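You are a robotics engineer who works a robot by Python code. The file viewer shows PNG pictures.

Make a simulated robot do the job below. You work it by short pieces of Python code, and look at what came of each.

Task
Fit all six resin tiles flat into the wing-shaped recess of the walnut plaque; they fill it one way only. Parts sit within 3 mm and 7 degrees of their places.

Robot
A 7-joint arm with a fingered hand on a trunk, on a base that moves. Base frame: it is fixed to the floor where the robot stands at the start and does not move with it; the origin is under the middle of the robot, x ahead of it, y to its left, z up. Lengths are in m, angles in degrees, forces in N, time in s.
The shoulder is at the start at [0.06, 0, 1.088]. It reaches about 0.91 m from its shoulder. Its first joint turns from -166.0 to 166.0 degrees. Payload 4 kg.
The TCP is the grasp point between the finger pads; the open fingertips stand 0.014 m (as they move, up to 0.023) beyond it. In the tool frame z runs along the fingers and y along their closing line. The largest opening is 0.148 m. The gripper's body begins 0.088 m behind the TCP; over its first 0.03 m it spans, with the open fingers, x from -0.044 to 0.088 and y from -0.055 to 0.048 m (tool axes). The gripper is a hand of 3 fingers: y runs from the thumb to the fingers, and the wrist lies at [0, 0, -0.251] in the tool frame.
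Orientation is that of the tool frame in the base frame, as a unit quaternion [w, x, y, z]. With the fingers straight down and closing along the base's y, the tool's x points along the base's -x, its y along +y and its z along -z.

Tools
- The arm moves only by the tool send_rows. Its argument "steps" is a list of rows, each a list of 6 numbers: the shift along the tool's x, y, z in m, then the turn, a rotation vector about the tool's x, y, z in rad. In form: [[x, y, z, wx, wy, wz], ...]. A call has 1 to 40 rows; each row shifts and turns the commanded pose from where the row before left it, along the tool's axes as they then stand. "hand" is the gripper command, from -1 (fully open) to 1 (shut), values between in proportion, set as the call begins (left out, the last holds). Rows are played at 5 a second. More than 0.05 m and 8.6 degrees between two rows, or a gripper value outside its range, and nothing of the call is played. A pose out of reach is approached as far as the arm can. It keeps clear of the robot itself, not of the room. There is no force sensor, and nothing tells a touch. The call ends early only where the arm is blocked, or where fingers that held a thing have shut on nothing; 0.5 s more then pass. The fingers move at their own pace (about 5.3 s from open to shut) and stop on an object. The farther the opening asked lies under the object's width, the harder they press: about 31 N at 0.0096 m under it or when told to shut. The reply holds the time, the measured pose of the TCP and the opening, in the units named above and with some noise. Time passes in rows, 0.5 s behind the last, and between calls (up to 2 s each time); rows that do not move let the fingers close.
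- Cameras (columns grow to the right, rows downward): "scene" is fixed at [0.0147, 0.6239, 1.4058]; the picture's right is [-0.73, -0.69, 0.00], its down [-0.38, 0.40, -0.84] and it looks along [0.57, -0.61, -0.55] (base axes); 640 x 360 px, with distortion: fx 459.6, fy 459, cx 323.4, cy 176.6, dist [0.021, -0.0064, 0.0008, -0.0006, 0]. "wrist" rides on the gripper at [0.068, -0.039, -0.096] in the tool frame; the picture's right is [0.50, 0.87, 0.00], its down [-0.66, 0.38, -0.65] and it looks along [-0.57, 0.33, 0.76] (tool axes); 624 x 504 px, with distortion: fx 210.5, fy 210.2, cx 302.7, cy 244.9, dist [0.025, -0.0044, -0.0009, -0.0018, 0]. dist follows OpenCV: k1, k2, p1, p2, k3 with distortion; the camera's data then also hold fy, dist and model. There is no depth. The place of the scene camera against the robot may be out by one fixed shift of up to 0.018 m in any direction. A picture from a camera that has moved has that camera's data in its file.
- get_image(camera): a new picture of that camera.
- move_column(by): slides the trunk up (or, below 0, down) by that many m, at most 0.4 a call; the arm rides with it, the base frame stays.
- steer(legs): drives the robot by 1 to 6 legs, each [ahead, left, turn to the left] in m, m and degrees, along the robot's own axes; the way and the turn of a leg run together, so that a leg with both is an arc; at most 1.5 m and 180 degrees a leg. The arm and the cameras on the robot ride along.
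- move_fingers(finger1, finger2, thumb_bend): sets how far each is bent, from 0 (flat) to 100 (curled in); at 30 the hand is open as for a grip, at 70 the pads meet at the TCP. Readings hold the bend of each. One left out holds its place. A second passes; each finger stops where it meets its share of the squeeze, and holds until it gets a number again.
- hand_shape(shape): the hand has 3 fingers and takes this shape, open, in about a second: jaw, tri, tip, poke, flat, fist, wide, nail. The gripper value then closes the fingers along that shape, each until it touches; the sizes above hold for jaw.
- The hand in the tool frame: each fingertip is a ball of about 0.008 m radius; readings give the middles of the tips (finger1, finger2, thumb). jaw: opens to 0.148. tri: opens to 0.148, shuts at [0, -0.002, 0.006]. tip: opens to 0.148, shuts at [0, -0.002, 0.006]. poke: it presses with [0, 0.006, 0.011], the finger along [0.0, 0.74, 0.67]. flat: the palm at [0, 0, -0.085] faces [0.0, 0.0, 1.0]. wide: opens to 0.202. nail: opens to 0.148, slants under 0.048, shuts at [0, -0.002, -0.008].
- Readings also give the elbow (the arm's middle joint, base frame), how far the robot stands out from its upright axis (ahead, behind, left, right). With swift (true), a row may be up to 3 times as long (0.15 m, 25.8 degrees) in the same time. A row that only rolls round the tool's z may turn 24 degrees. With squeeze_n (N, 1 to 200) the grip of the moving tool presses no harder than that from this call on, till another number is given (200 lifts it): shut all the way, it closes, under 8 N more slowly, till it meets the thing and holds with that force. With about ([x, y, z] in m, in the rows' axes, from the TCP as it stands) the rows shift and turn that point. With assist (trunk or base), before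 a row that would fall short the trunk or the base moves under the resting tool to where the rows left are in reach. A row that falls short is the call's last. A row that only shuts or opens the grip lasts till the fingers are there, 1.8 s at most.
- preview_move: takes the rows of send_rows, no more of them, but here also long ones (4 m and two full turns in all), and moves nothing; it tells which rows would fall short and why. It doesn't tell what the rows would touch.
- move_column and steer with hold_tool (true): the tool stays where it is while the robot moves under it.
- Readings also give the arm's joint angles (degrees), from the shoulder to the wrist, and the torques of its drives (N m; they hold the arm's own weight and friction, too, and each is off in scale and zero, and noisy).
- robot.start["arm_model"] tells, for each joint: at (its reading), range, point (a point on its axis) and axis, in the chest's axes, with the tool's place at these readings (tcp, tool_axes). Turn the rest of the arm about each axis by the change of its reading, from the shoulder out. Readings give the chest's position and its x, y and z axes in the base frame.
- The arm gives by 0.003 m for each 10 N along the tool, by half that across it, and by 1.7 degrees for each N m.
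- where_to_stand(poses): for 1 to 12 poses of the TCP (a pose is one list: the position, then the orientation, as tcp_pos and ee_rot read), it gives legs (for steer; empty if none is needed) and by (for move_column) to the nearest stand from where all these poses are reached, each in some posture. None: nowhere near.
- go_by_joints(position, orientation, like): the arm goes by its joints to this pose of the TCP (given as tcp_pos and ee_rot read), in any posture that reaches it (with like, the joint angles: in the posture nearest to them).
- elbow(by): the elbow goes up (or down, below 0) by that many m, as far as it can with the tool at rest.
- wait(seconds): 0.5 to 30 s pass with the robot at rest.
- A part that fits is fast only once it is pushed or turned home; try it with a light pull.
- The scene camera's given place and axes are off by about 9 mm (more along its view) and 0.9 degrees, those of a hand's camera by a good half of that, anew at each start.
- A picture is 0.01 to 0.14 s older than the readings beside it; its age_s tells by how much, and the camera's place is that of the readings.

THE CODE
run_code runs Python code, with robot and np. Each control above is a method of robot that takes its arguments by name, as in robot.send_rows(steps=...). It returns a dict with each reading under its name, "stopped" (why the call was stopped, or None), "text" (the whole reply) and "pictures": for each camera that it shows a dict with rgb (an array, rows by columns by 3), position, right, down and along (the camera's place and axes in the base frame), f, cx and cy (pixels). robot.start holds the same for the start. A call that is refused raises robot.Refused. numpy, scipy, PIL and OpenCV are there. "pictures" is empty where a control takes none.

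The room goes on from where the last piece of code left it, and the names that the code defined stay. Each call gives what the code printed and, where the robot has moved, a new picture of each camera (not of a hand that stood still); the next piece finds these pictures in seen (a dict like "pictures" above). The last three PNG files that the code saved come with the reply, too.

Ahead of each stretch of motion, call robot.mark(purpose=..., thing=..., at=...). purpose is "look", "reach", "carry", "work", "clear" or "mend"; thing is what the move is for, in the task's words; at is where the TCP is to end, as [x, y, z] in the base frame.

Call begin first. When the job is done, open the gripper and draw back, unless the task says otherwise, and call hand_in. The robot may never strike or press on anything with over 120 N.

Request:
begin()

```text
The code runs in /workdir/runs/start0.
clock: 0.0
tcp_pos: [0.291, -0.1862, 1.0496]
ee_rot: [0.0, -0.001, 1.0, 0.0]
width: 0.1481
shape: jaw
bend: [30.0, 30.0, 30.0]
fingertips: [[0.0713, 0.041, 0.0063], [-0.0708, 0.0416, 0.006], [0.0005, -0.0814, 0.0058]]
joint angles: [39.3, -6.7, 0.6, 125.9, 0.1, 60.8, -128.8]
joint torques: [-0.11, -5.59, 0.23, -5.26, -0.03, 0.01, -0.04]
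elbow: [0.057, 0.005, 1.4272]
trunk travel left (down, up): [-0.523, 0.067]
robot x, y, heading: [0.0032, 0.0005, 0.2]
stands out: [0.374, 0.285, 0.329, 0.277]
chest position: [0.0004, 0.0001, 1.088]
chest axes: [[1.0, 0.0, 0.0], [0.0, 1.0, 0.0], [0.0, 0.0, 1.0]]
at 0 s; pictures: scene, wrist
```

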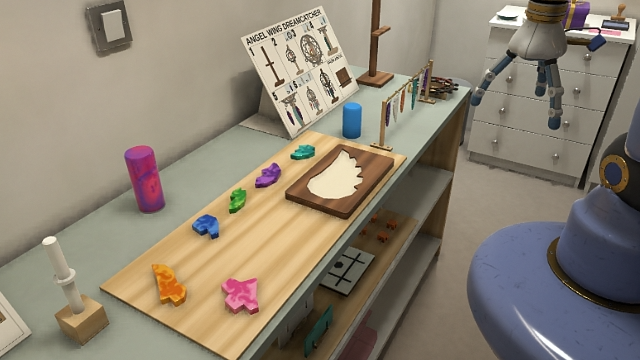

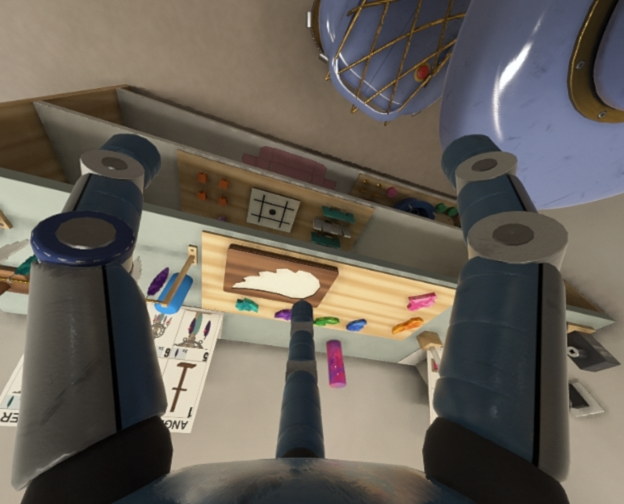

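```python
import cv2, numpy as np
from PIL import Image
st=robot.start
print(st.keys())
for k,v in st.items():
    if k not in('pictures','text'): print(k,v)
for c,p in st['pictures'].items():
    print(c,{k:v for k,v in p.items() if k!='rgb'})
im=st['pictures']['scene']['rgb']
Image.fromarray(im[120:340,130:420]).resize((1450,1100),Image.LANCZOS).save('a.png')
im=st['pictures']['wrist']['rgb']
Image.fromarray(im[220:360,190:470]).resize((1400,700),Image.LANCZOS).save('b.png')
```

```text
dict_keys(['stopped', 'text', 'clock', 'tcp_pos', 'ee_rot', 'width', 'shape', 'bend', 'fingertips', 'joint angles', 'joint torques', 'elbow', 'trunk travel left (down, up)', 'robot x, y, heading', 'stands out', 'chest position', 'chest axes', 'pictures', 'arm_model'])
stopped None
clock 0.0
tcp_pos [0.291, -0.1862, 1.0496]
ee_rot [0.0, -0.001, 1.0, 0.0]
width 0.1481
shape jaw
bend [30.0, 30.0, 30.0]
fingertips [[0.0713, 0.041, 0.0063], [-0.0708, 0.0416, 0.006], [0.0005, -0.0814, 0.0058]]
joint angles [39.3, -6.7, 0.6, 125.9, 0.1, 60.8, -128.8]
joint torques [-0.11, -5.59, 0.23, -5.26, -0.03, 0.01, -0.04]
elbow [0.057, 0.005, 1.4272]
trunk travel left (down, up) [-0.523, 0.067]
robot x, y, heading [0.0032, 0.0005, 0.2]
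stands out [0.374, 0.285, 0.329, 0.277]
chest position [0.0004, 0.0001, 1.088]
chest axes [[1.0, 0.0, 0.0], [0.0, 1.0, 0.0], [0.0, 0.0, 1.0]]
arm_model {'at': [39.34, -6.72, 0.55, 125.94, 0.06, 60.77, -128.82], 'range': [[-164.0, 164.0], [-84.0, 118.0], [-147.0, 147.0], [2.0, 147.0], [-164.0, 164.0], [-115.0, 115.0], [-172.0, 172.0]], 'point': [[0.06, 0.0, -0.1617], [0.06, 0.0, 0.0002], [0.0509, 0.0074, 0.1005], [0.0578, 0.0022, 0.3388], [0.1421, -0.0656, 0.3201], [0.2916, -0.1859, 0.2127], [0.2916, -0.1859, 0.1427]], 'axis': [[0.0, 0.0, -1.0], [0.6339, 0.7734, 0.0], [-0.0904, 0.0741, 0.9931], [0.6265, 0.7794, -0.0011], [0.6799, -0.5471, -0.4882], [0.6269, 0.7791, -0.0002], [-0.0001, -0.0001, -1.0]], 'slides': [False, False, False, False, False, False, False], 'tcp': [0.2916, -0.1859, -0.038], 'tool_axes': [[-1.0, 0.0, 0.0001], [0.0, 1.0, -0.0001], [-0.0001, -0.0001, -1.0]]}
scene {'position': array([0.0147, 0.6239, 1.4058]), 'right': array([-0.7268, -0.6869,  0.    ]), 'down': array([-0.3772,  0.3992, -0.8357]), 'along': array([ 0.574 , -0.6074, -0.5492]), 'f': 459.6, 'cx': 323.4, 'cy': 176.6, 'fy': 459.0, 'dist': array([ 0.021 , -0.0064,  0.0008, -0.0006,  0.    ]), 'model': 'radial', 'age_s': 0.042}
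wrist {'position': array([ 0.2256, -0.2246,  1.1464]), 'right': array([-4.998e-01,  8.661e-01, -5.000e-04]), 'down': array([0.6555, 0.3786, 0.6535]), 'along': array([ 0.5662,  0.3264, -0.7569]), 'f': 210.5, 'cx': 302.7, 'cy': 244.9, 'fy': 210.2, 'dist': array([ 0.025 , -0.0044, -0.0009, -0.0018,  0.    ]), 'model': 'radial', 'age_s': 0.026}
at 0 s; pictures: a.png, b.png
```

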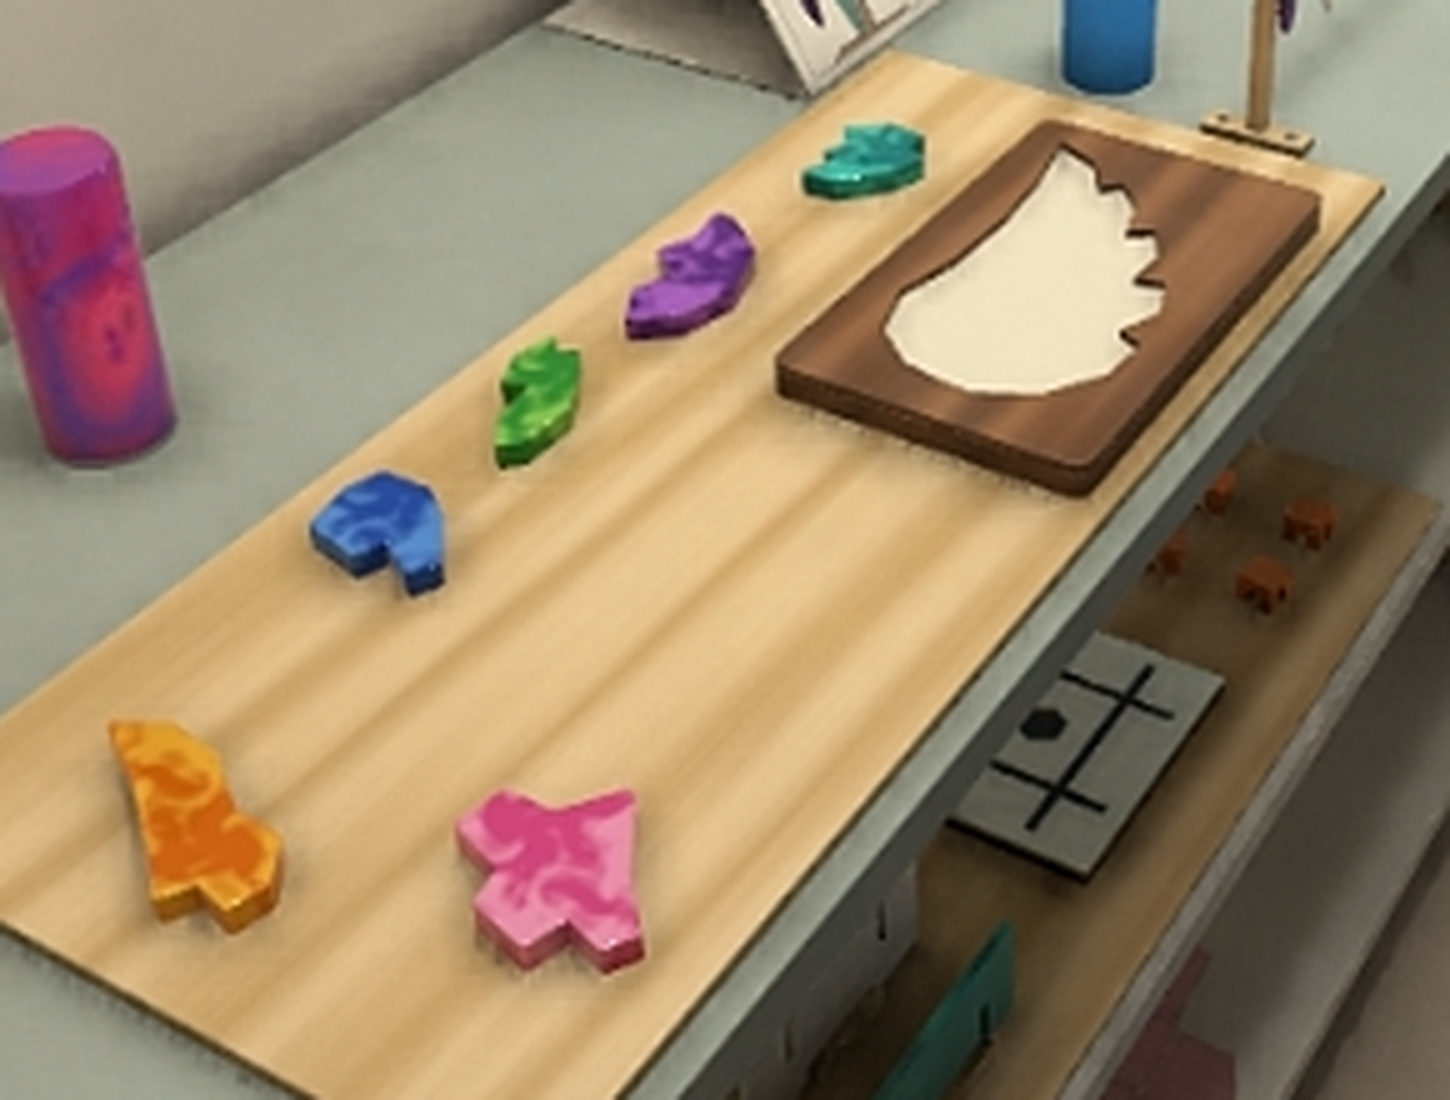

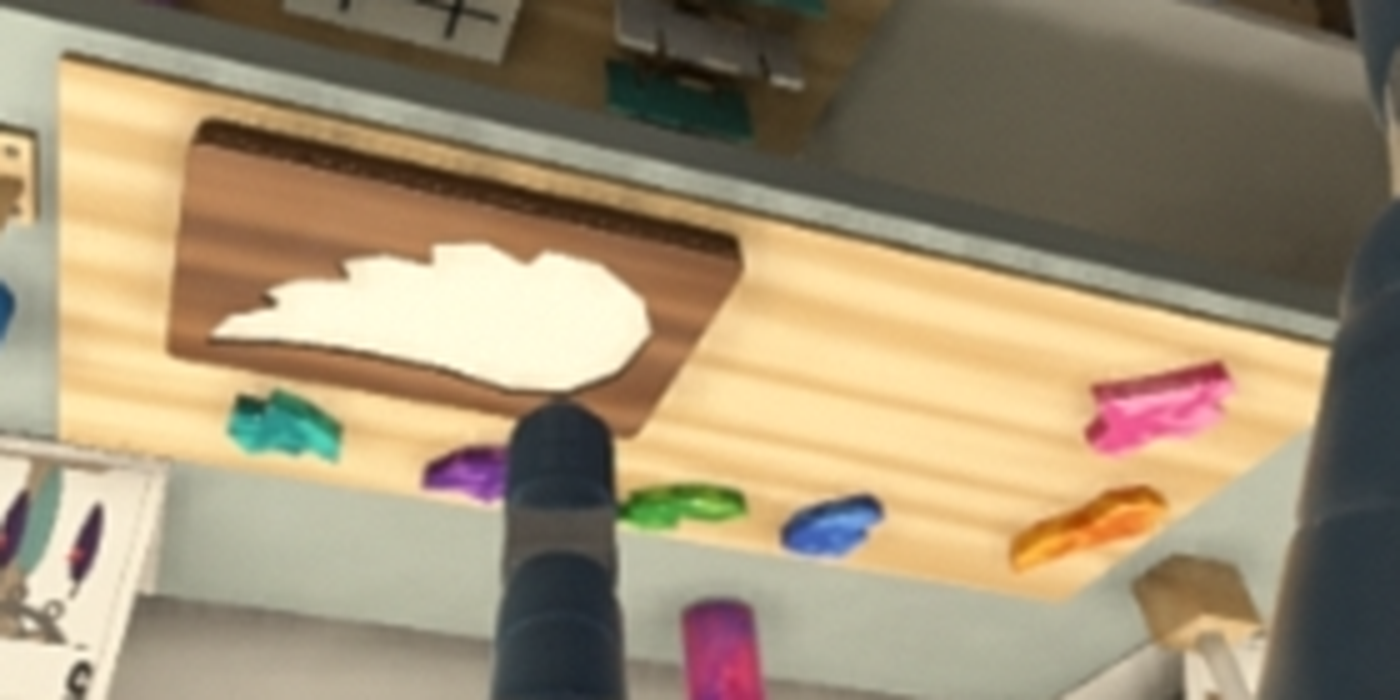

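```python
from scipy.spatial.transform import Rotation as Rot
def K(p): return np.array([[p['f'],0,p['cx']],[0,p['fy'],p['cy']],[0,0,1.]])
def Rc(p):
    R=np.array([p['right'],p['down'],p['along']]).T
    u,s,vt=np.linalg.svd(R); return u@vt
def rays(p,uv):
    uv=np.asarray(uv,float).reshape(-1,1,2)
    n=cv2.undistortPoints(uv,K(p),np.array(p['dist'])).reshape(-1,2)
    d=np.c_[n,np.ones(len(n))]@Rc(p).T
    return d/np.linalg.norm(d,axis=1)[:,None]
def onz(p,uv,z):
    d=rays(p,uv); o=np.array(p['position'])
    return o+d*((z-o[2])/d[:,2])[:,None]
def proj(p,X):
    X=np.asarray(X,float).reshape(-1,3)
    c=(X-np.array(p['position']))@Rc(p)
    x=c[:,0]/c[:,2]; y=c[:,1]/c[:,2]; r2=x*x+y*y
    k1,k2,p1,p2,k3=p['dist']
    f=1+k1*r2+k2*r2*r2+k3*r2**3
    xd=x*f+2*p1*x*y+p2*(r2+2*x*x); yd=y*f+p1*(r2+2*y*y)+2*p2*x*y
    return np.c_[p['f']*xd+p['cx'],p['fy']*yd+p['cy']]
def tri(obs):
    A=np.zeros((3,3));b=np.zeros(3)
    for p,uv in obs:
        d=rays(p,uv)[0];M=np.eye(3)-np.outer(d,d);A+=M;b+=M@np.array(p['position'])
    X=np.linalg.solve(A,b)
    return X,[np.round(proj(p,X)[0]-uv,2) for p,uv in obs]
S0=st['pictures']['scene'];W0=st['pictures']['wrist']
def s_(x,y): return np.array([x/5+129.5,y/5+119.5])
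def w_(x,y): return np.array([x/5+189.5,y/5+219.5])
for n,a,b in [('tip',(1064,146),(210,338)),('boardc',(1385,187),(62,57)),('plq',(1085,470),(745,258)),('plq2',(1322,195),(198,138)),('plq3',(1050,118),(166,352)),('orange',(110,722),(1014,570)),('pink',(636,790),(1092,400))]:
    print(n,*tri([(S0,s_(*a)),(W0,w_(*b))]))
def avg(cam,n=8):
    ps=[]
    for i in range(n):
        r=robot.get_image(camera=cam); ps.append(r['pictures'][cam])
    p=dict(ps[-1]); p['rgb']=np.mean([q['rgb'].astype(np.float32) for q in ps],0)
    for k in('position','right','down','along'): p[k]=np.mean([q[k] for q in ps],0)
    p['_all']=ps
    return p,r
Sa,r=avg('scene')
print({k:v for k,v in r.items() if k!='pictures'})
print(np.std([q['rgb'].astype(float) for q in Sa['_all']],0).mean())
def ortho(p,z,xr,yr,res=0.0005):
    # picture: up=+x, left=+y
    xs=np.arange(xr[1],xr[0],-res);ys=np.arange(yr[1],yr[0],-res)
    X,Y=np.meshgrid(xs,ys,indexing='ij')
    uv=proj(p,np.c_[X.ravel(),Y.ravel(),np.full(X.size,z)]).astype(np.float32)
    return np.clip(cv2.remap(p['rgb'].astype(np.float32),uv[:,0].reshape(X.shape),uv[:,1].reshape(X.shape),cv2.INTER_CUBIC),0,255).astype(np.uint8)
```

```text
tip [ 0.69232534 -0.16501429  0.80945283] [array([0.08, 0.2 ]), array([-0.11,  0.21])]
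boardc [ 0.56457354 -0.27361079  0.7902301 ] [array([0.05, 0.08]), array([-0.05,  0.11])]
plq [0.50522892 0.03442514 0.81022754] [array([-0.1 , -0.14]), array([ 0.06, -0.14])]
plq2 [ 0.56106989 -0.21171467  0.81226777] [array([0.37, 0.64]), array([-0.38,  0.8 ])]
plq3 [ 0.71595147 -0.18100279  0.80965626] [array([0.18, 0.51]), array([-0.28,  0.52])]
orange [0.67743948 0.38726693 0.79950065] [array([0.  , 0.01]), array([-0.,  0.])]
pink [0.50938181 0.27621214 0.80102355] [array([-0.51, -0.8 ]), array([ 0.23, -0.57])]
{'stopped': None, 'text': 'taken', 'taken': ''}
0.7088779044035807
at 0 s; pictures: none, as the robot has not moved
```

```python
o=ortho(Sa,0.801,(0.45,0.85),(-0.3,0.45),0.0005)
Image.fromarray(o).save('a.png')
o=ortho(Sa,0.81,(0.48,0.74),(-0.23,0.09),0.00025)
Image.fromarray(o).save('b.png')
```

```text
at 0 s; pictures: a.png, b.png
```

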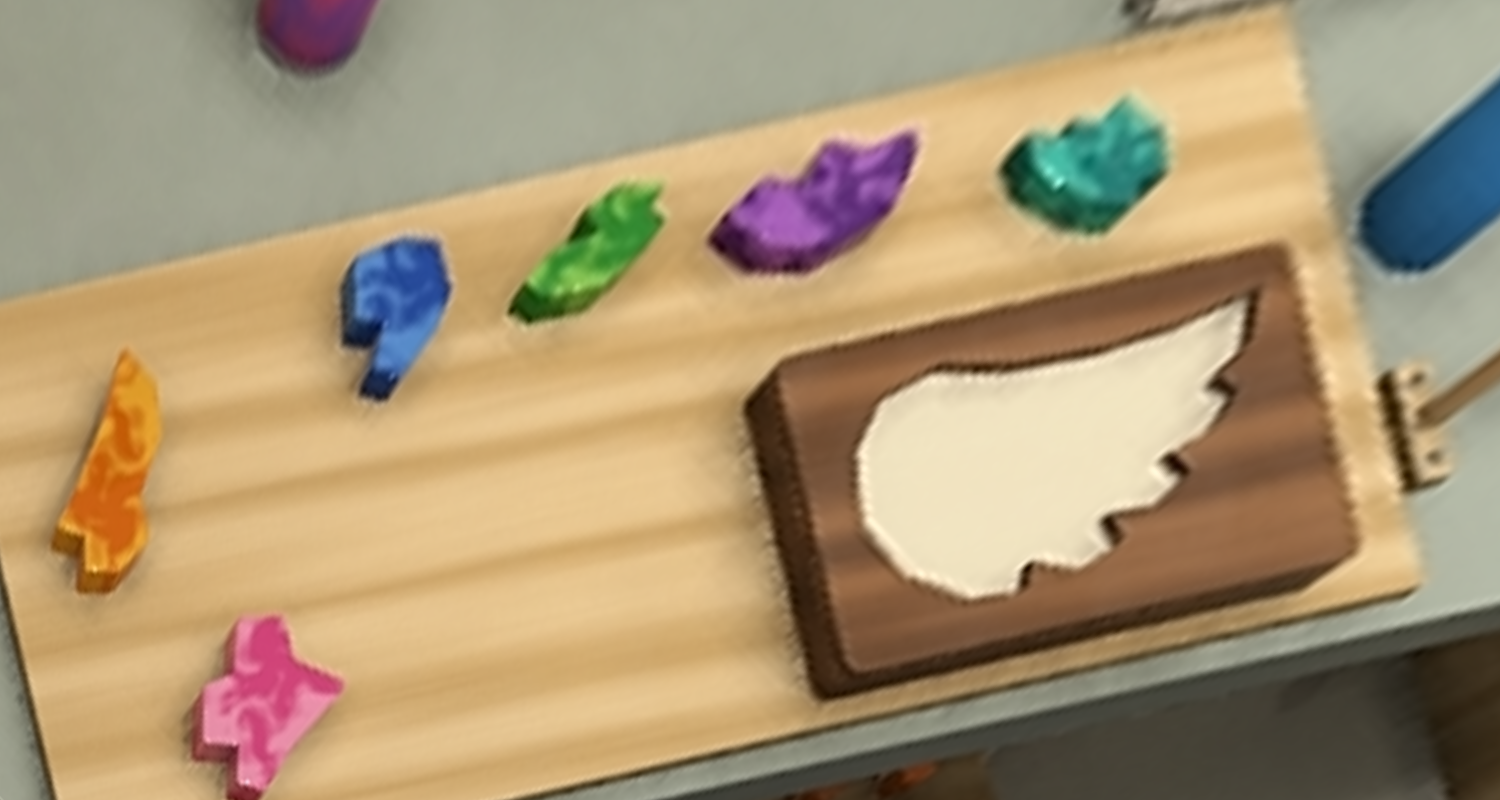

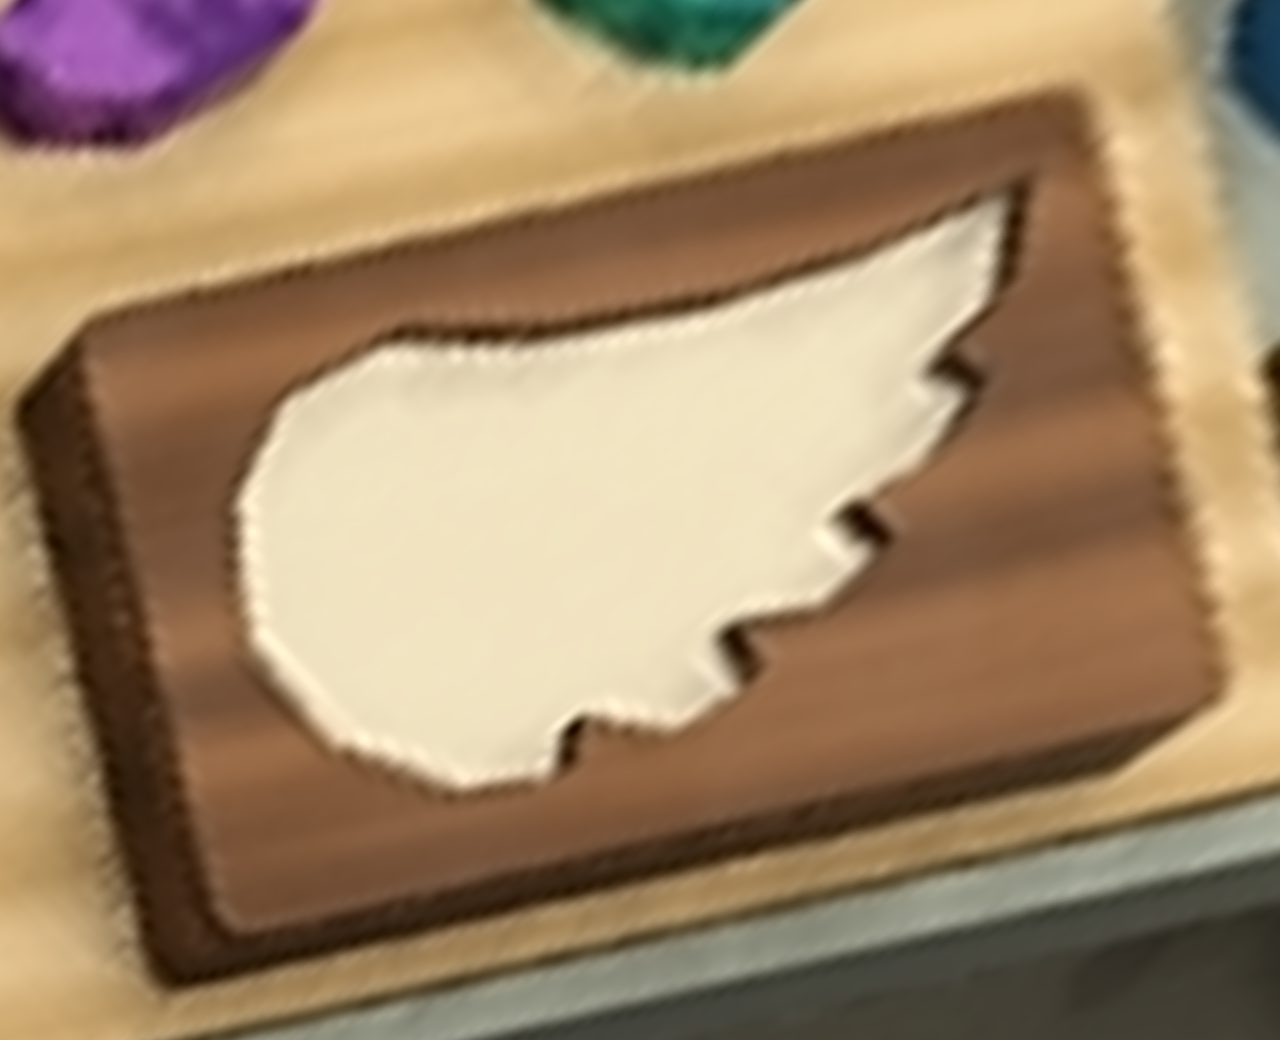

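```python
C0={'orange':(0.615,0.395),'pink':(0.495,0.315),'blue':(0.693,0.252),'green':(0.725,0.156),'purple':(0.75,0.043),'teal':(0.768,-0.093)}
Sa,_=avg('scene',16); Wa,_=avg('wrist',8)
ims=[]
for n,c in C0.items():
    ims.append(ortho(Sa,0.801,(c[0]-0.065,c[0]+0.065),(c[1]-0.065,c[1]+0.065),0.00025)[:520,:520])
Image.fromarray(np.vstack([np.hstack(ims[:3]),np.hstack(ims[3:])])).save('a.png')
Image.fromarray(np.clip(Sa['rgb'],0,255).astype(np.uint8)).resize((1600,900),Image.LANCZOS).save('b.png')
print([q['position'] for q in Wa['_all']])
for uv in [(390,120),(340,85),(318,30),(445,140),(500,195),(560,208),(620,200)]:
    print(uv,[np.round(onz(W0,uv,z)[0],3) for z in (0.1,0.3,0.6,0.85)])
for uv in [(467,280),(480,245),(520,224),(480,330)]:
    print(uv,[np.round(onz(S0,uv,z)[0],3) for z in (0.8,0.85,0.9)])
print('edge',onz(S0,[(250,355),(470,90)],0.787))
```

```text
[array([ 0.2256, -0.2246,  1.1464]), array([ 0.2256, -0.2246,  1.1464]), array([ 0.2256, -0.2246,  1.1464]), array([ 0.2256, -0.2246,  1.1464]), array([ 0.2256, -0.2246,  1.1464]), array([ 0.2256, -0.2246,  1.1464]), array([ 0.2256, -0.2246,  1.1464]), array([ 0.2256, -0.2246,  1.1464])]
(390, 120) [array([0.204, 0.197, 0.1  ]), array([0.208, 0.117, 0.3  ]), array([ 0.214, -0.004,  0.6  ]), array([ 0.219, -0.105,  0.85 ])]
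(340, 85) [array([ 0.215, -0.061,  0.1  ]), array([ 0.217, -0.092,  0.3  ]), array([ 0.22 , -0.139,  0.6  ]), array([ 0.222, -0.178,  0.85 ])]
(318, 30) [array([ 0.133, -0.216,  0.1  ]), array([ 0.15 , -0.218,  0.3  ]), array([ 0.177, -0.22 ,  0.6  ]), array([ 0.199, -0.222,  0.85 ])]
(445, 140) [array([0.138, 0.473, 0.1  ]), array([0.155, 0.34 , 0.3  ]), array([0.18, 0.14, 0.6 ]), array([ 0.201, -0.027,  0.85 ])]
(500, 195) [array([0.17, 0.97, 0.1 ]), array([0.181, 0.742, 0.3  ]), array([0.197, 0.399, 0.6  ]), array([0.21 , 0.114, 0.85 ])]
(560, 208) [array([0.052, 1.34 , 0.1  ]), array([0.085, 1.041, 0.3  ]), array([0.135, 0.592, 0.6  ]), array([0.177, 0.219, 0.85 ])]
(620, 200) [array([-0.13 ,  1.559,  0.1  ]), array([-0.062,  1.218,  0.3  ]), array([0.04 , 0.707, 0.6  ]), array([0.125, 0.281, 0.85 ])]
(467, 280) [array([0.231, 0.022, 0.8  ]), array([0.213, 0.072, 0.85 ]), array([0.195, 0.122, 0.9  ])]
(480, 245) [array([ 0.258, -0.079,  0.8  ]), array([ 0.238, -0.021,  0.85 ]), array([0.218, 0.037, 0.9  ])]
(520, 224) [array([ 0.23 , -0.196,  0.8  ]), array([ 0.212, -0.128,  0.85 ]), array([ 0.194, -0.06 ,  0.9  ])]
(480, 330) [array([0.163, 0.106, 0.8  ]), array([0.15 , 0.148, 0.85 ]), array([0.138, 0.191, 0.9  ])]
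edge [[ 0.40021309  0.38007351  0.787     ]
 [ 0.66806991 -0.79964784  0.787     ]]
at 0 s; pictures: a.png, b.png
```

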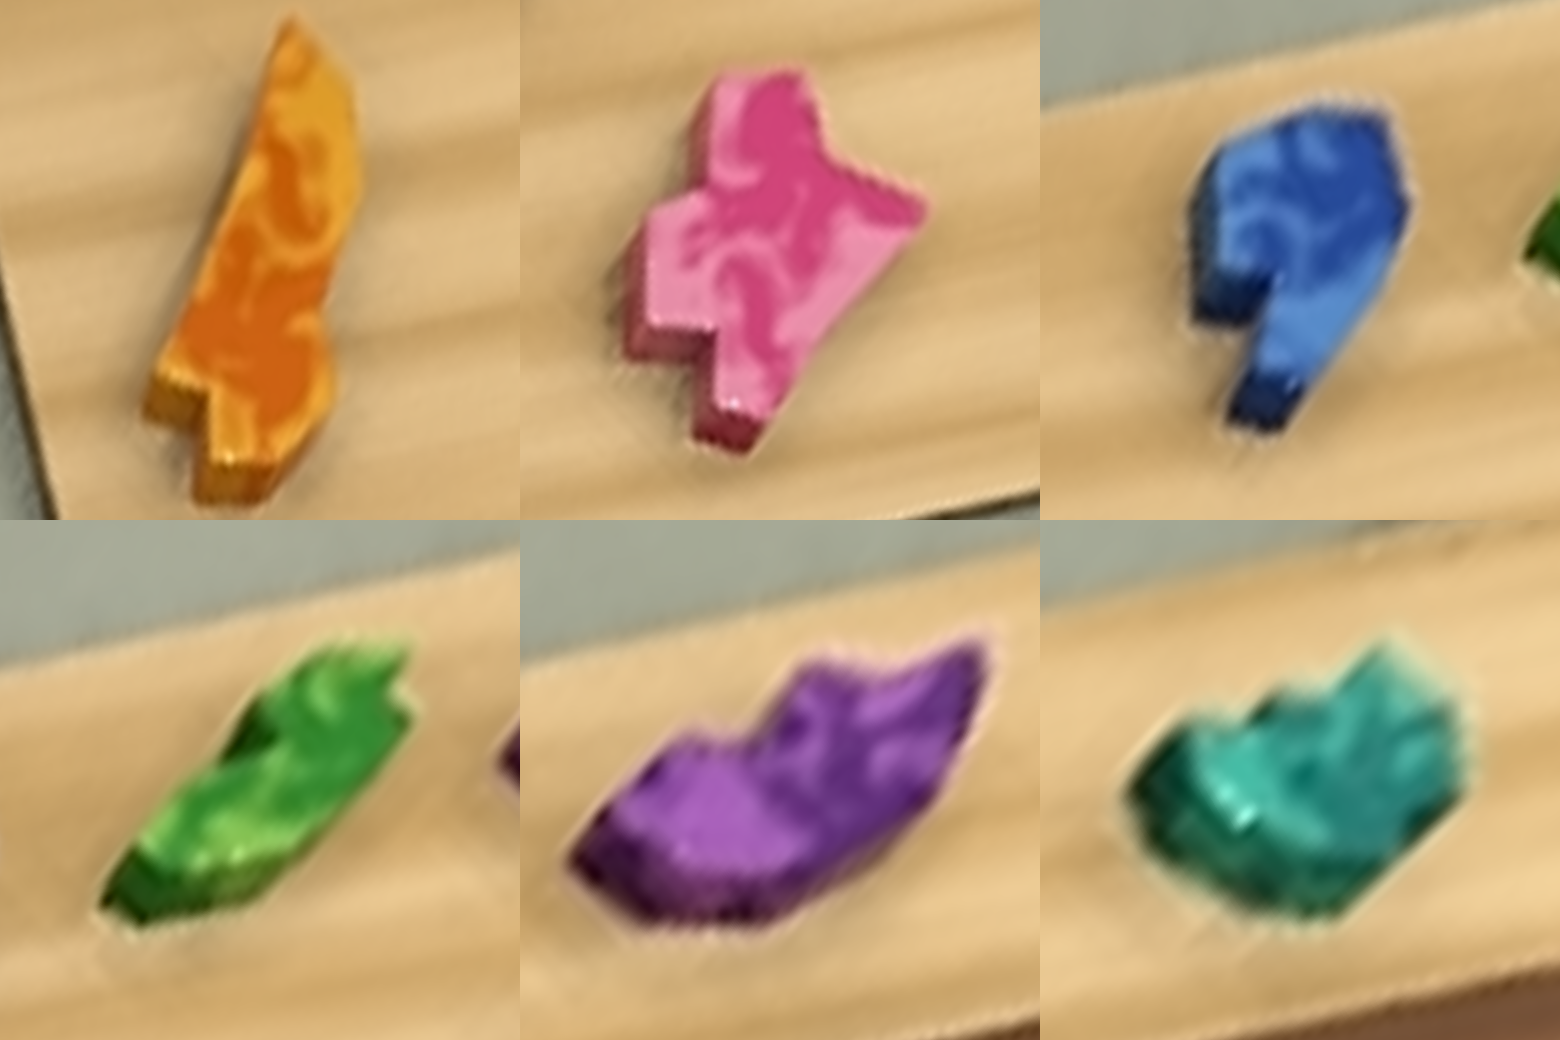

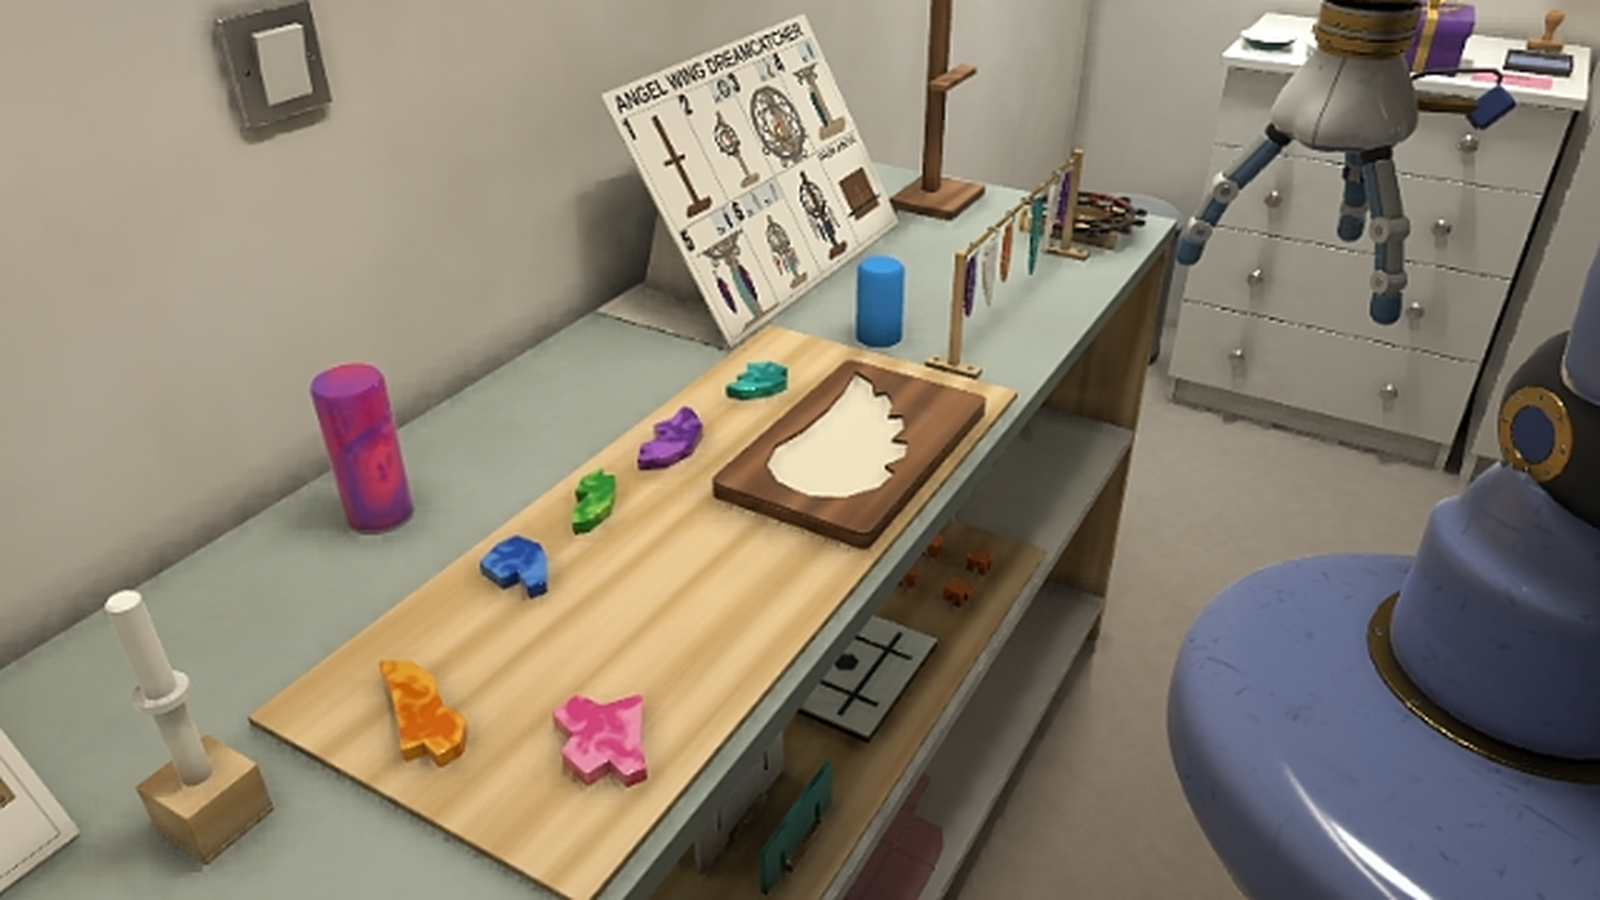

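```python
raw={'orange':([(292,18),(352,85),(362,185),(322,305),(333,385),(280,455),(215,455),(210,388),(160,368),(225,200)],0,0),
'pink':([(722,72),(803,72),(828,160),(930,205),(820,335),(772,420),(718,402),(720,328),(648,322),(650,210),(708,188)],520,0),
'blue':([(1310,105),(1385,110),(1410,205),(1365,300),(1310,380),(1255,370),(1280,275),(1220,268),(1220,150)],1040,0),
'green':([(325,645),(410,648),(390,685),(415,715),(345,790),(285,840),(175,872),(138,842),(190,780),(275,745),(262,712)],0,520),
'purple':([(985,635),(965,740),(890,810),(800,865),(690,865),(612,810),(685,735),(750,745),(810,660),(890,680)],520,520),
'teal':([(1385,645),(1455,700),(1465,770),(1380,855),(1300,855),(1225,815),(1190,725),(1260,735),(1290,690),(1335,700)],1040,520)}
P0={}
for n,(pts,ox,oy) in raw.items():
    a=np.array(pts,float)-[ox,oy];c=C0[n]
    P0[n]=np.c_[c[0]+.065-a[:,1]*.00025,c[1]+.065-a[:,0]*.00025]
a=np.array([(1035,175),(1015,275),(960,345),(988,378),(935,460),(868,503),(893,540),(825,608),(745,625),(765,665),(680,730),(590,720),(570,772),(455,795),(330,745),(250,645),(235,500),(285,390),(395,325),(530,328),(720,295),(880,245)],float)
REC0=np.c_[.74-a[:,1]*.00025,.09-a[:,0]*.00025]
def area(P): return 0.5*np.sum(P[:,0]*np.roll(P[:,1],-1)-P[:,1]*np.roll(P[:,0],-1))
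def cen(P):
    Q=np.roll(P,-1,0);c=P[:,0]*Q[:,1]-P[:,1]*Q[:,0]
    return ((P+Q)*c[:,None]).sum(0)/(3*c.sum())
def R2(d):
    a=np.radians(d);return np.array([[np.cos(a),-np.sin(a)],[np.sin(a),np.cos(a)]])
print(area(REC0)*1e6,{n:round(area(P)*1e6) for n,P in P0.items()},sum(area(P) for P in P0.values())*1e6)
res=0.0015;org=np.array([0.49,-0.22]);N=(170,210)
def ras(P,org,N,res):
    m=np.zeros((N[0]*4,N[1]*4),np.uint8)
    cv2.fillPoly(m,[np.round(((P-org)/res*4)[:,::-1]*16).astype(np.int32)],255,shift=4)
    return cv2.resize(m,(N[1],N[0]),interpolation=cv2.INTER_AREA).astype(np.float32)/255
free0=ras(REC0,org,N,res)
H=48
T={}
for n,P in P0.items():
    for a in range(0,360,4):
        m=ras((P-cen(P))@R2(a).T,np.array([-H*res]*2),(2*H,2*H),res)
        ring=cv2.dilate(m,cv2.getStructuringElement(cv2.MORPH_ELLIPSE,(7,7)))-m
        T[n,a]=(m,ring-4*m)
import time;t0=time.time()
beam=[(0,{},1-free0)]
for lev in range(6):
    nb=[]
    for sc,pl,occ in beam:
        for n in P0:
            if n in pl: continue
            c=[]
            for a in range(0,360,4):
                r=cv2.matchTemplate(occ,T[n,a][1],cv2.TM_CCORR);_,v,_,l=cv2.minMaxLoc(r);c.append((v,a,l))
            c.sort(reverse=True);keep=[]
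            for v,a,l in c:
                if all(abs((a-b+180)%360-180)>20 or np.hypot(l[0]-k[0],l[1]-k[1])>10 for _,b,k in keep): keep.append((v,a,l))
                if len(keep)==2:break
            for v,a,l in keep:
                o=occ.copy();o[l[1]:l[1]+2*H,l[0]:l[0]+2*H]+=T[n,a][0]
                nb.append((sc+v,{**pl,n:(a,l)},np.clip(o,0,1)))
    nb.sort(key=lambda x:-x[0]);beam=[];seenk=set()
    for b in nb:
        k=tuple(sorted((n,a//16,l[0]//6,l[1]//6) for n,(a,l) in b[1].items()))
        if k in seenk: continue
        seenk.add(k);beam.append(b)
        if len(beam)==10:break
print(time.time()-t0)
for b in beam[:5]:print(b[0],b[1])
COL={'orange':(240,140,20),'pink':(240,90,160),'blue':(40,90,210),'green':(60,170,40),'purple':(130,50,170),'teal':(30,170,150)}
SOL0={n:(a,org+(np.array(l[::-1])+H)*res) for n,(a,l) in beam[0][1].items()}
o=ortho(Sa,0.81,(0.48,0.74),(-0.23,0.09),0.00025)
def topx(P,x1,y1,r): return np.c_[(y1-P[:,1])/r,(x1-P[:,0])/r]
for n,(a,c) in SOL0.items():
    Q=(P0[n]-cen(P0[n]))@R2(a).T+c
    cv2.polylines(o,[topx(Q,.74,.09,.00025).astype(np.int32)],True,COL[n],3)
Image.fromarray(o).save('a.png')
```

```text
-17357.499999999993 {'orange': -3040, 'pink': -3215, 'blue': -2215, 'green': -1754, 'purple': -2814, 'teal': -2202} -15240.437500000033
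13.672289609909058
1034.485610961914 {'orange': (308, (21, 63)), 'pink': (132, (71, 47)), 'purple': (240, (104, 30)), 'green': (188, (18, 38)), 'blue': (172, (50, 17)), 'teal': (236, (80, 7))}
1028.4034576416016 {'orange': (308, (21, 63)), 'pink': (132, (71, 47)), 'purple': (240, (104, 30)), 'green': (188, (18, 38)), 'teal': (244, (48, 19)), 'blue': (168, (76, 6))}
1025.2091979980469 {'orange': (308, (21, 63)), 'pink': (132, (71, 47)), 'purple': (240, (104, 30)), 'green': (188, (18, 38)), 'blue': (160, (82, 7)), 'teal': (244, (48, 19))}
1014.4070434570312 {'orange': (308, (21, 63)), 'purple': (244, (104, 29)), 'pink': (132, (71, 47)), 'green': (188, (18, 38)), 'blue': (164, (80, 7)), 'teal': (240, (49, 19))}
1012.5340881347656 {'purple': (244, (104, 29)), 'pink': (132, (72, 47)), 'orange': (308, (22, 63)), 'green': (192, (17, 38)), 'teal': (240, (47, 20)), 'blue': (168, (76, 6))}
at 0 s; pictures: a.png
```

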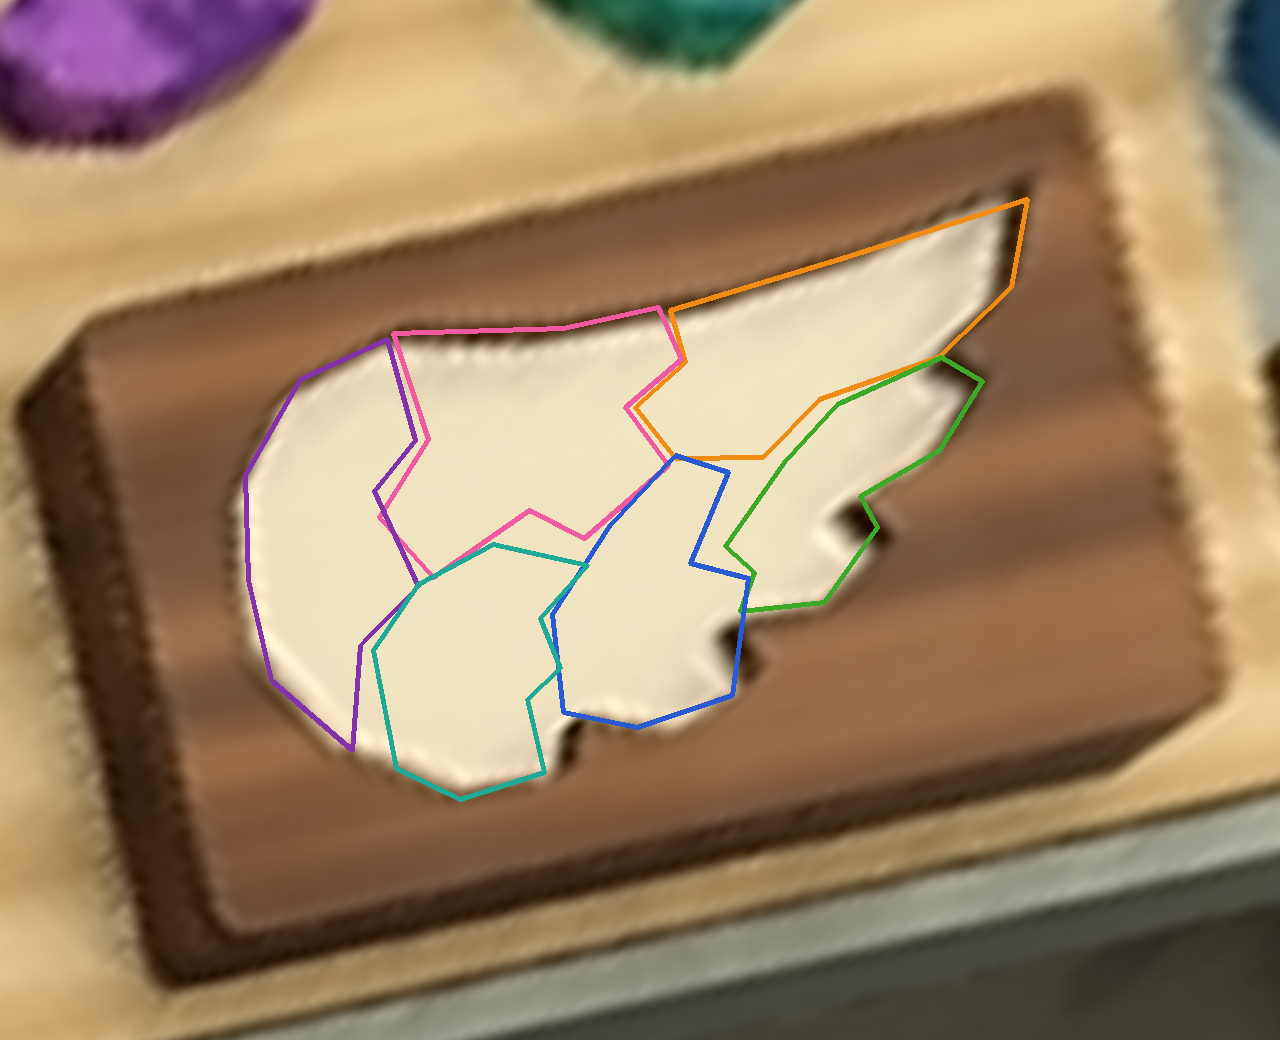

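```python
def crop(p,x0,x1,y0,y1,s):
    return Image.fromarray(np.clip(p['rgb'][y0:y1,x0:x1],0,255).astype(np.uint8)).resize(((x1-x0)*s,(y1-y0)*s),Image.BICUBIC)
crop(Sa,460,620,0,140,7).save('a.png')
crop(Wa,0,624,100,420,2).save('b.png')
for n,uv,top in [('post',(82,335),(49,241)),('mag',(151,203),(139,152)),('rack',(381,148),(384,101)),('can',(352,134),(352,106)),('cardL',(292,139),(241,38)),('cardR',(359,91),(322,6))]:
    b=onz(S0,uv,0.787)[0];d=rays(S0,top)[0];o=S0['position']
    t=np.dot(b[:2]-o[:2],d[:2])/np.dot(d[:2],d[:2]);print(n,b.round(3),(o+t*d).round(3))
Rdown=np.diag([-1.,1,-1])
def Ry(psi): return Rot.from_euler('z',psi,degrees=True).as_matrix()@Rdown
def quat(R):
    q=Rot.from_matrix(R).as_quat();return [float(q[3]),*map(float,q[:3])]
def qR(q): return Rot.from_quat([q[1],q[2],q[3],q[0]]).as_matrix()
poses=[[c[0],c[1],0.812]+quat(Ry(-90)) for c in C0.values()]+[[0.6,-0.05,0.83]+quat(Ry(-90))]
print(robot.where_to_stand(poses=poses)['text'])
```

```text
post [0.625 0.54  0.787] [0.624 0.531 0.98 ]
mag [0.869 0.284 0.787] [0.868 0.282 0.919]
rack [ 0.645 -0.27   0.787] [ 0.647 -0.269  0.924]
can [ 0.754 -0.278  0.787] [ 0.757 -0.276  0.874]
cardL [ 0.857 -0.14   0.787] [ 0.924 -0.049  1.075]
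cardR [ 0.94  -0.532  0.787] [ 1.031 -0.445  1.066]
legs: [[0.15, 0.075, 0.0]]
by: 0.0
at 0 s; pictures: scene, wrist, a.png, b.png
```

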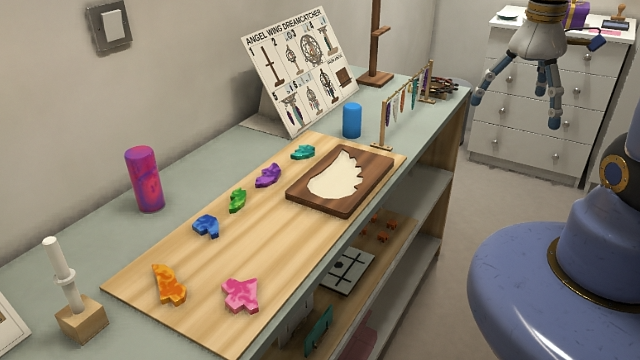

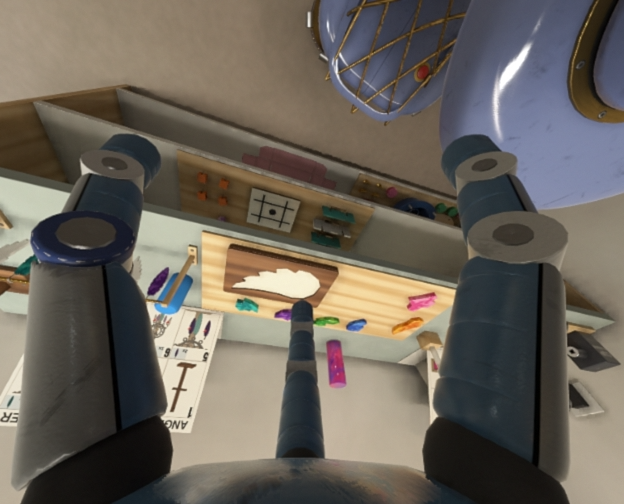

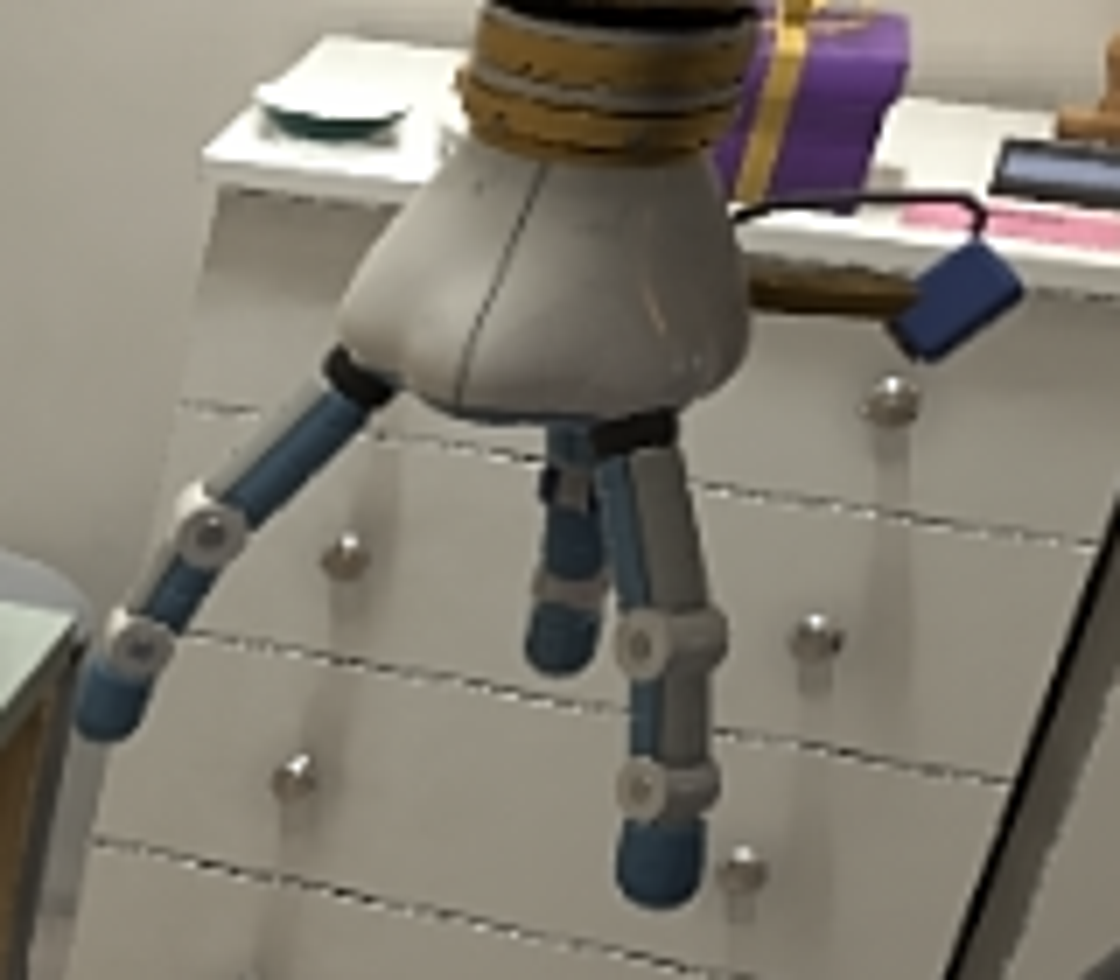

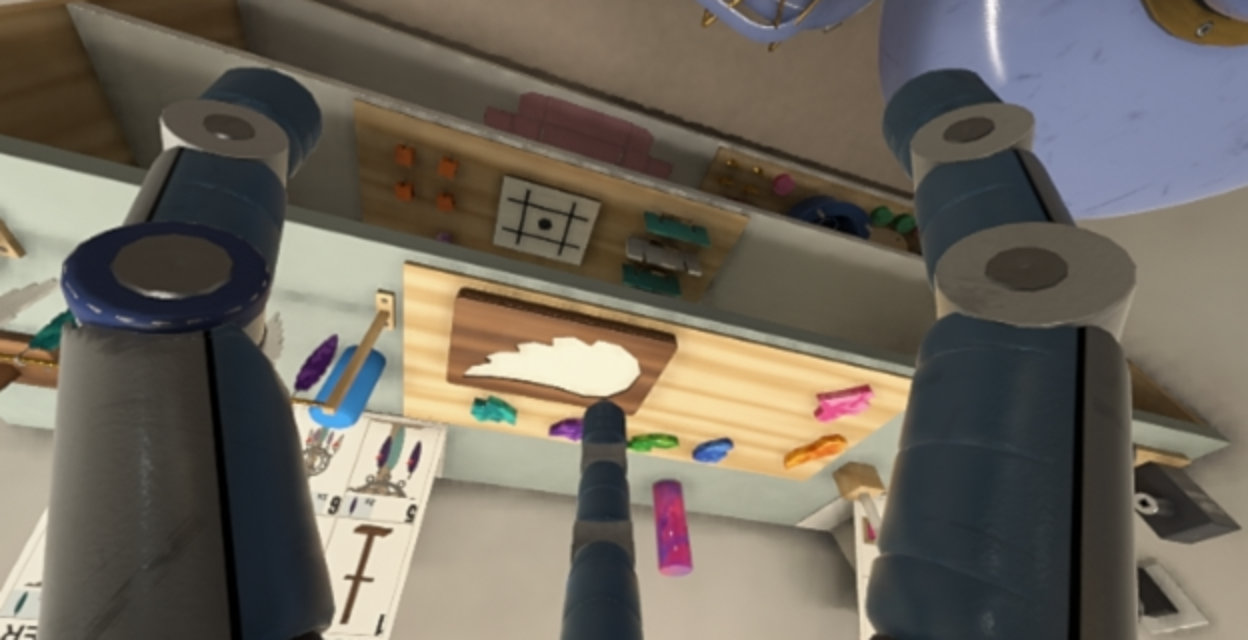

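```python
def segd(X,P):
    A=P;B=np.roll(P,-1,0);d=B-A
    t=np.clip(((X[:,None,:]-A)*d).sum(-1)/(d*d).sum(-1),0,1)
    C=A+t[...,None]*d;D=np.linalg.norm(X[:,None,:]-C,axis=-1)
    i=D.argmin(1);k=np.arange(len(X))
    return D[k,i],C[k,i],i,t[k,i]
def inside(X,P):
    A=P;B=np.roll(P,-1,0);x=X[:,0:1];y=X[:,1:2]
    c=((A[:,1]>y)!=(B[:,1]>y))&(x<(B[:,0]-A[:,0])*(y-A[:,1])/(B[:,1]-A[:,1]+1e-15)+A[:,0])
    return c.sum(1)%2==1
def sdf(X,P):
    X=np.asarray(X,float).reshape(-1,2)
    return segd(X,P)[0]*np.where(inside(X,P),-1,1)
FAZ=np.array([150.,30.,270.])   # base azimuth of finger1, finger2, thumb at psi=0
def cross2(a,b): return a[...,0]*b[...,1]-a[...,1]*b[...,0]
def contacts(P,C,psi,rb=0.008):
    C=np.asarray(C,float).reshape(-1,2);out=[]
    for az in FAZ+psi:
        u=np.array([np.cos(np.radians(az)),np.sin(np.radians(az))]);r=np.full(len(C),0.075)
        for it in range(14):
            r=r-(segd(C+r[:,None]*u,P)[0]-rb)
        X=C+r[:,None]*u;D,Cp,i,t=segd(X,P);n=(X-Cp)/D[:,None]
        out.append((r,Cp,n,np.degrees(np.arctan2(cross2(u,n),n@u)),X,u))
    return out
def grasps(P,blocked=(),step=0.0015,dpsi=3,rng=0.018,tol=0.002):
    c0=cen(P);g=np.arange(-rng,rng+1e-6,step);C=c0+np.array([(a,b) for a in g for b in g]);C=C[inside(C,P)];R=[]
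    for psi in np.arange(0,120,dpsi):
        o=contacts(P,C,psi);r=np.array([k[0] for k in o]).T;ang=np.array([k[3] for k in o]).T
        ok=(np.ptp(r,axis=1)<0.004)&(r.min(1)>0.01)
        for j in np.where(ok)[0]:
            X=np.array([k[4][j] for k in o]);Cp=np.array([k[1][j] for k in o]);U=np.array([k[5] for k in o]);Nn=np.array([k[2][j] for k in o])
            # worst angle under side shifts
            wa=np.abs(ang[j]).copy();dv=np.zeros(3)
            for s in(-tol,tol):
                Y=X+s*np.c_[-Nn[:,1],Nn[:,0]];D,Cq,_,_=segd(Y,P);n=(Y-Cq)/D[:,None]
                a=np.degrees(np.arctan2(cross2(U,n),(n*U).sum(1)));cv=D>0.008001
                wa=np.where(cv,np.maximum(wa,np.abs(a)),wa);dv=np.maximum(dv,np.where(cv,np.abs(a-ang[j]),0))
            com=-sdf(c0,Cp)[0]
            cl=min([min(sdf(X,B).min(),sdf(X+0.004*U,B).min())-0.008 for B in blocked]+[0.02])
            cost=wa.max()+0.3*wa.mean()+0.5*dv.max()+abs(ang[j].sum())*0.2+np.ptp(r[j])*2000+max(0,0.006-com)*3000+max(0,0.0015-cl)*10000
            R.append(dict(cost=cost,c=C[j],psi=psi,r=r[j],ang=ang[j],com=com,cl=cl,X=X))
    R.sort(key=lambda d:d['cost']);keep=[]
    for d in R:
        if all(abs((d['psi']-k['psi']+60)%120-60)>12 or np.linalg.norm(d['c']-k['c'])>0.008 for k in keep): keep.append(d)
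    return keep
def showg(P,gs,blocked=(),k=4,extra=()):
    ims=[];c=cen(P)
    for g in gs[:k]:
        im=np.full((380,380,3),255,np.uint8);f=lambda Q:topx(np.asarray(Q).reshape(-1,2),c[0]+.076,c[1]+.076,.0004).astype(np.int32)
        cv2.fillPoly(im,[f(P)],(240,180,120))
        for B in blocked: cv2.fillPoly(im,[f(B)],(170,170,170))
        for B in extra: cv2.polylines(im,[f(B)],True,(90,50,20))
        for x in g['X']: cv2.circle(im,tuple(map(int,f(x)[0])),20,(0,0,200),1);cv2.line(im,tuple(map(int,f(x)[0])),tuple(map(int,f(g['c'])[0])),(0,0,200))
        cv2.circle(im,tuple(map(int,f(c)[0])),3,(200,0,0),-1);ims.append(im)
        print(round(g['cost'],1),g['c'].round(4),g['psi'],(g['r']*1e3).round(1),g['ang'].round(0),round(g['com']*1e3,1),round(g['cl']*1e3,1))
    while len(ims)<k: ims.append(np.full((380,380,3),255,np.uint8))
    return np.hstack(ims)
rows=[]
for n in('orange','green','purple','pink'):
    print(n);rows.append(showg(P0[n],grasps(P0[n])))
Image.fromarray(np.vstack(rows)).save('a.png')
```

```text
orange
61.4 [0.6091 0.3839] 51 [34.1 34.9 35.2] [ 32. -12. -45.] 6.8 20.0
74.6 [0.6211 0.3989] 99 [31.9 31.7 32.1] [  3. -60.  61.] 7.6 20.0
78.3 [0.6031 0.4004] 0 [29.6 26.8 29.1] [  8.  39. -18.] -1.1 20.0
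88.3 [0.6136 0.4019] 99 [32.9 31.5 31.6] [ 29. -60.  61.] 4.7 20.0
green
64.9 [0.727  0.1441] 6 [29.8 27.  27.3] [ 40.  11. -49.] 7.1 20.0
76.4 [0.736  0.1366] 30 [25.5 26.6 26.7] [ 40. -13.  10.] -0.9 20.0
76.7 [0.7435 0.1396] 72 [26.  23.6 24.2] [ 5. 10. 16.] -7.9 20.0
78.1 [0.7315 0.1576] 75 [29.7 27.9 28.9] [ -5. -55.  62.] 5.9 20.0
purple
43.8 [0.7582 0.0405] 48 [35.4 34.2 34.4] [ 13. -32.  28.] 9.0 20.0
59.4 [0.7462 0.036 ] 114 [32.7 31.5 31.5] [-41.  36.  31.] 10.5 20.0
60.9 [0.7507 0.0285] 0 [34.6 33.7 33.5] [ 30.  25. -47.] 6.0 20.0
65.9 [0.7552 0.048 ] 57 [35.9 34.1 37.1] [  4. -41.  19.] 3.1 20.0
pink
30.1 [0.5107 0.3176] 81 [39.9 40.8 39.8] [ -1. -22.   9.] 7.1 20.0
47.5 [0.5062 0.3206] 105 [43.4 46.2 44.9] [-25.   4.   5.] 10.2 20.0
49.4 [0.4972 0.3191] 54 [38.  36.7 37.8] [ 37.   5. -38.] 10.4 20.0
61.9 [0.4912 0.3101] 24 [44.1 43.7 44.4] [ 23. -33. -21.] 9.0 20.0
at 0 s; pictures: a.png
```

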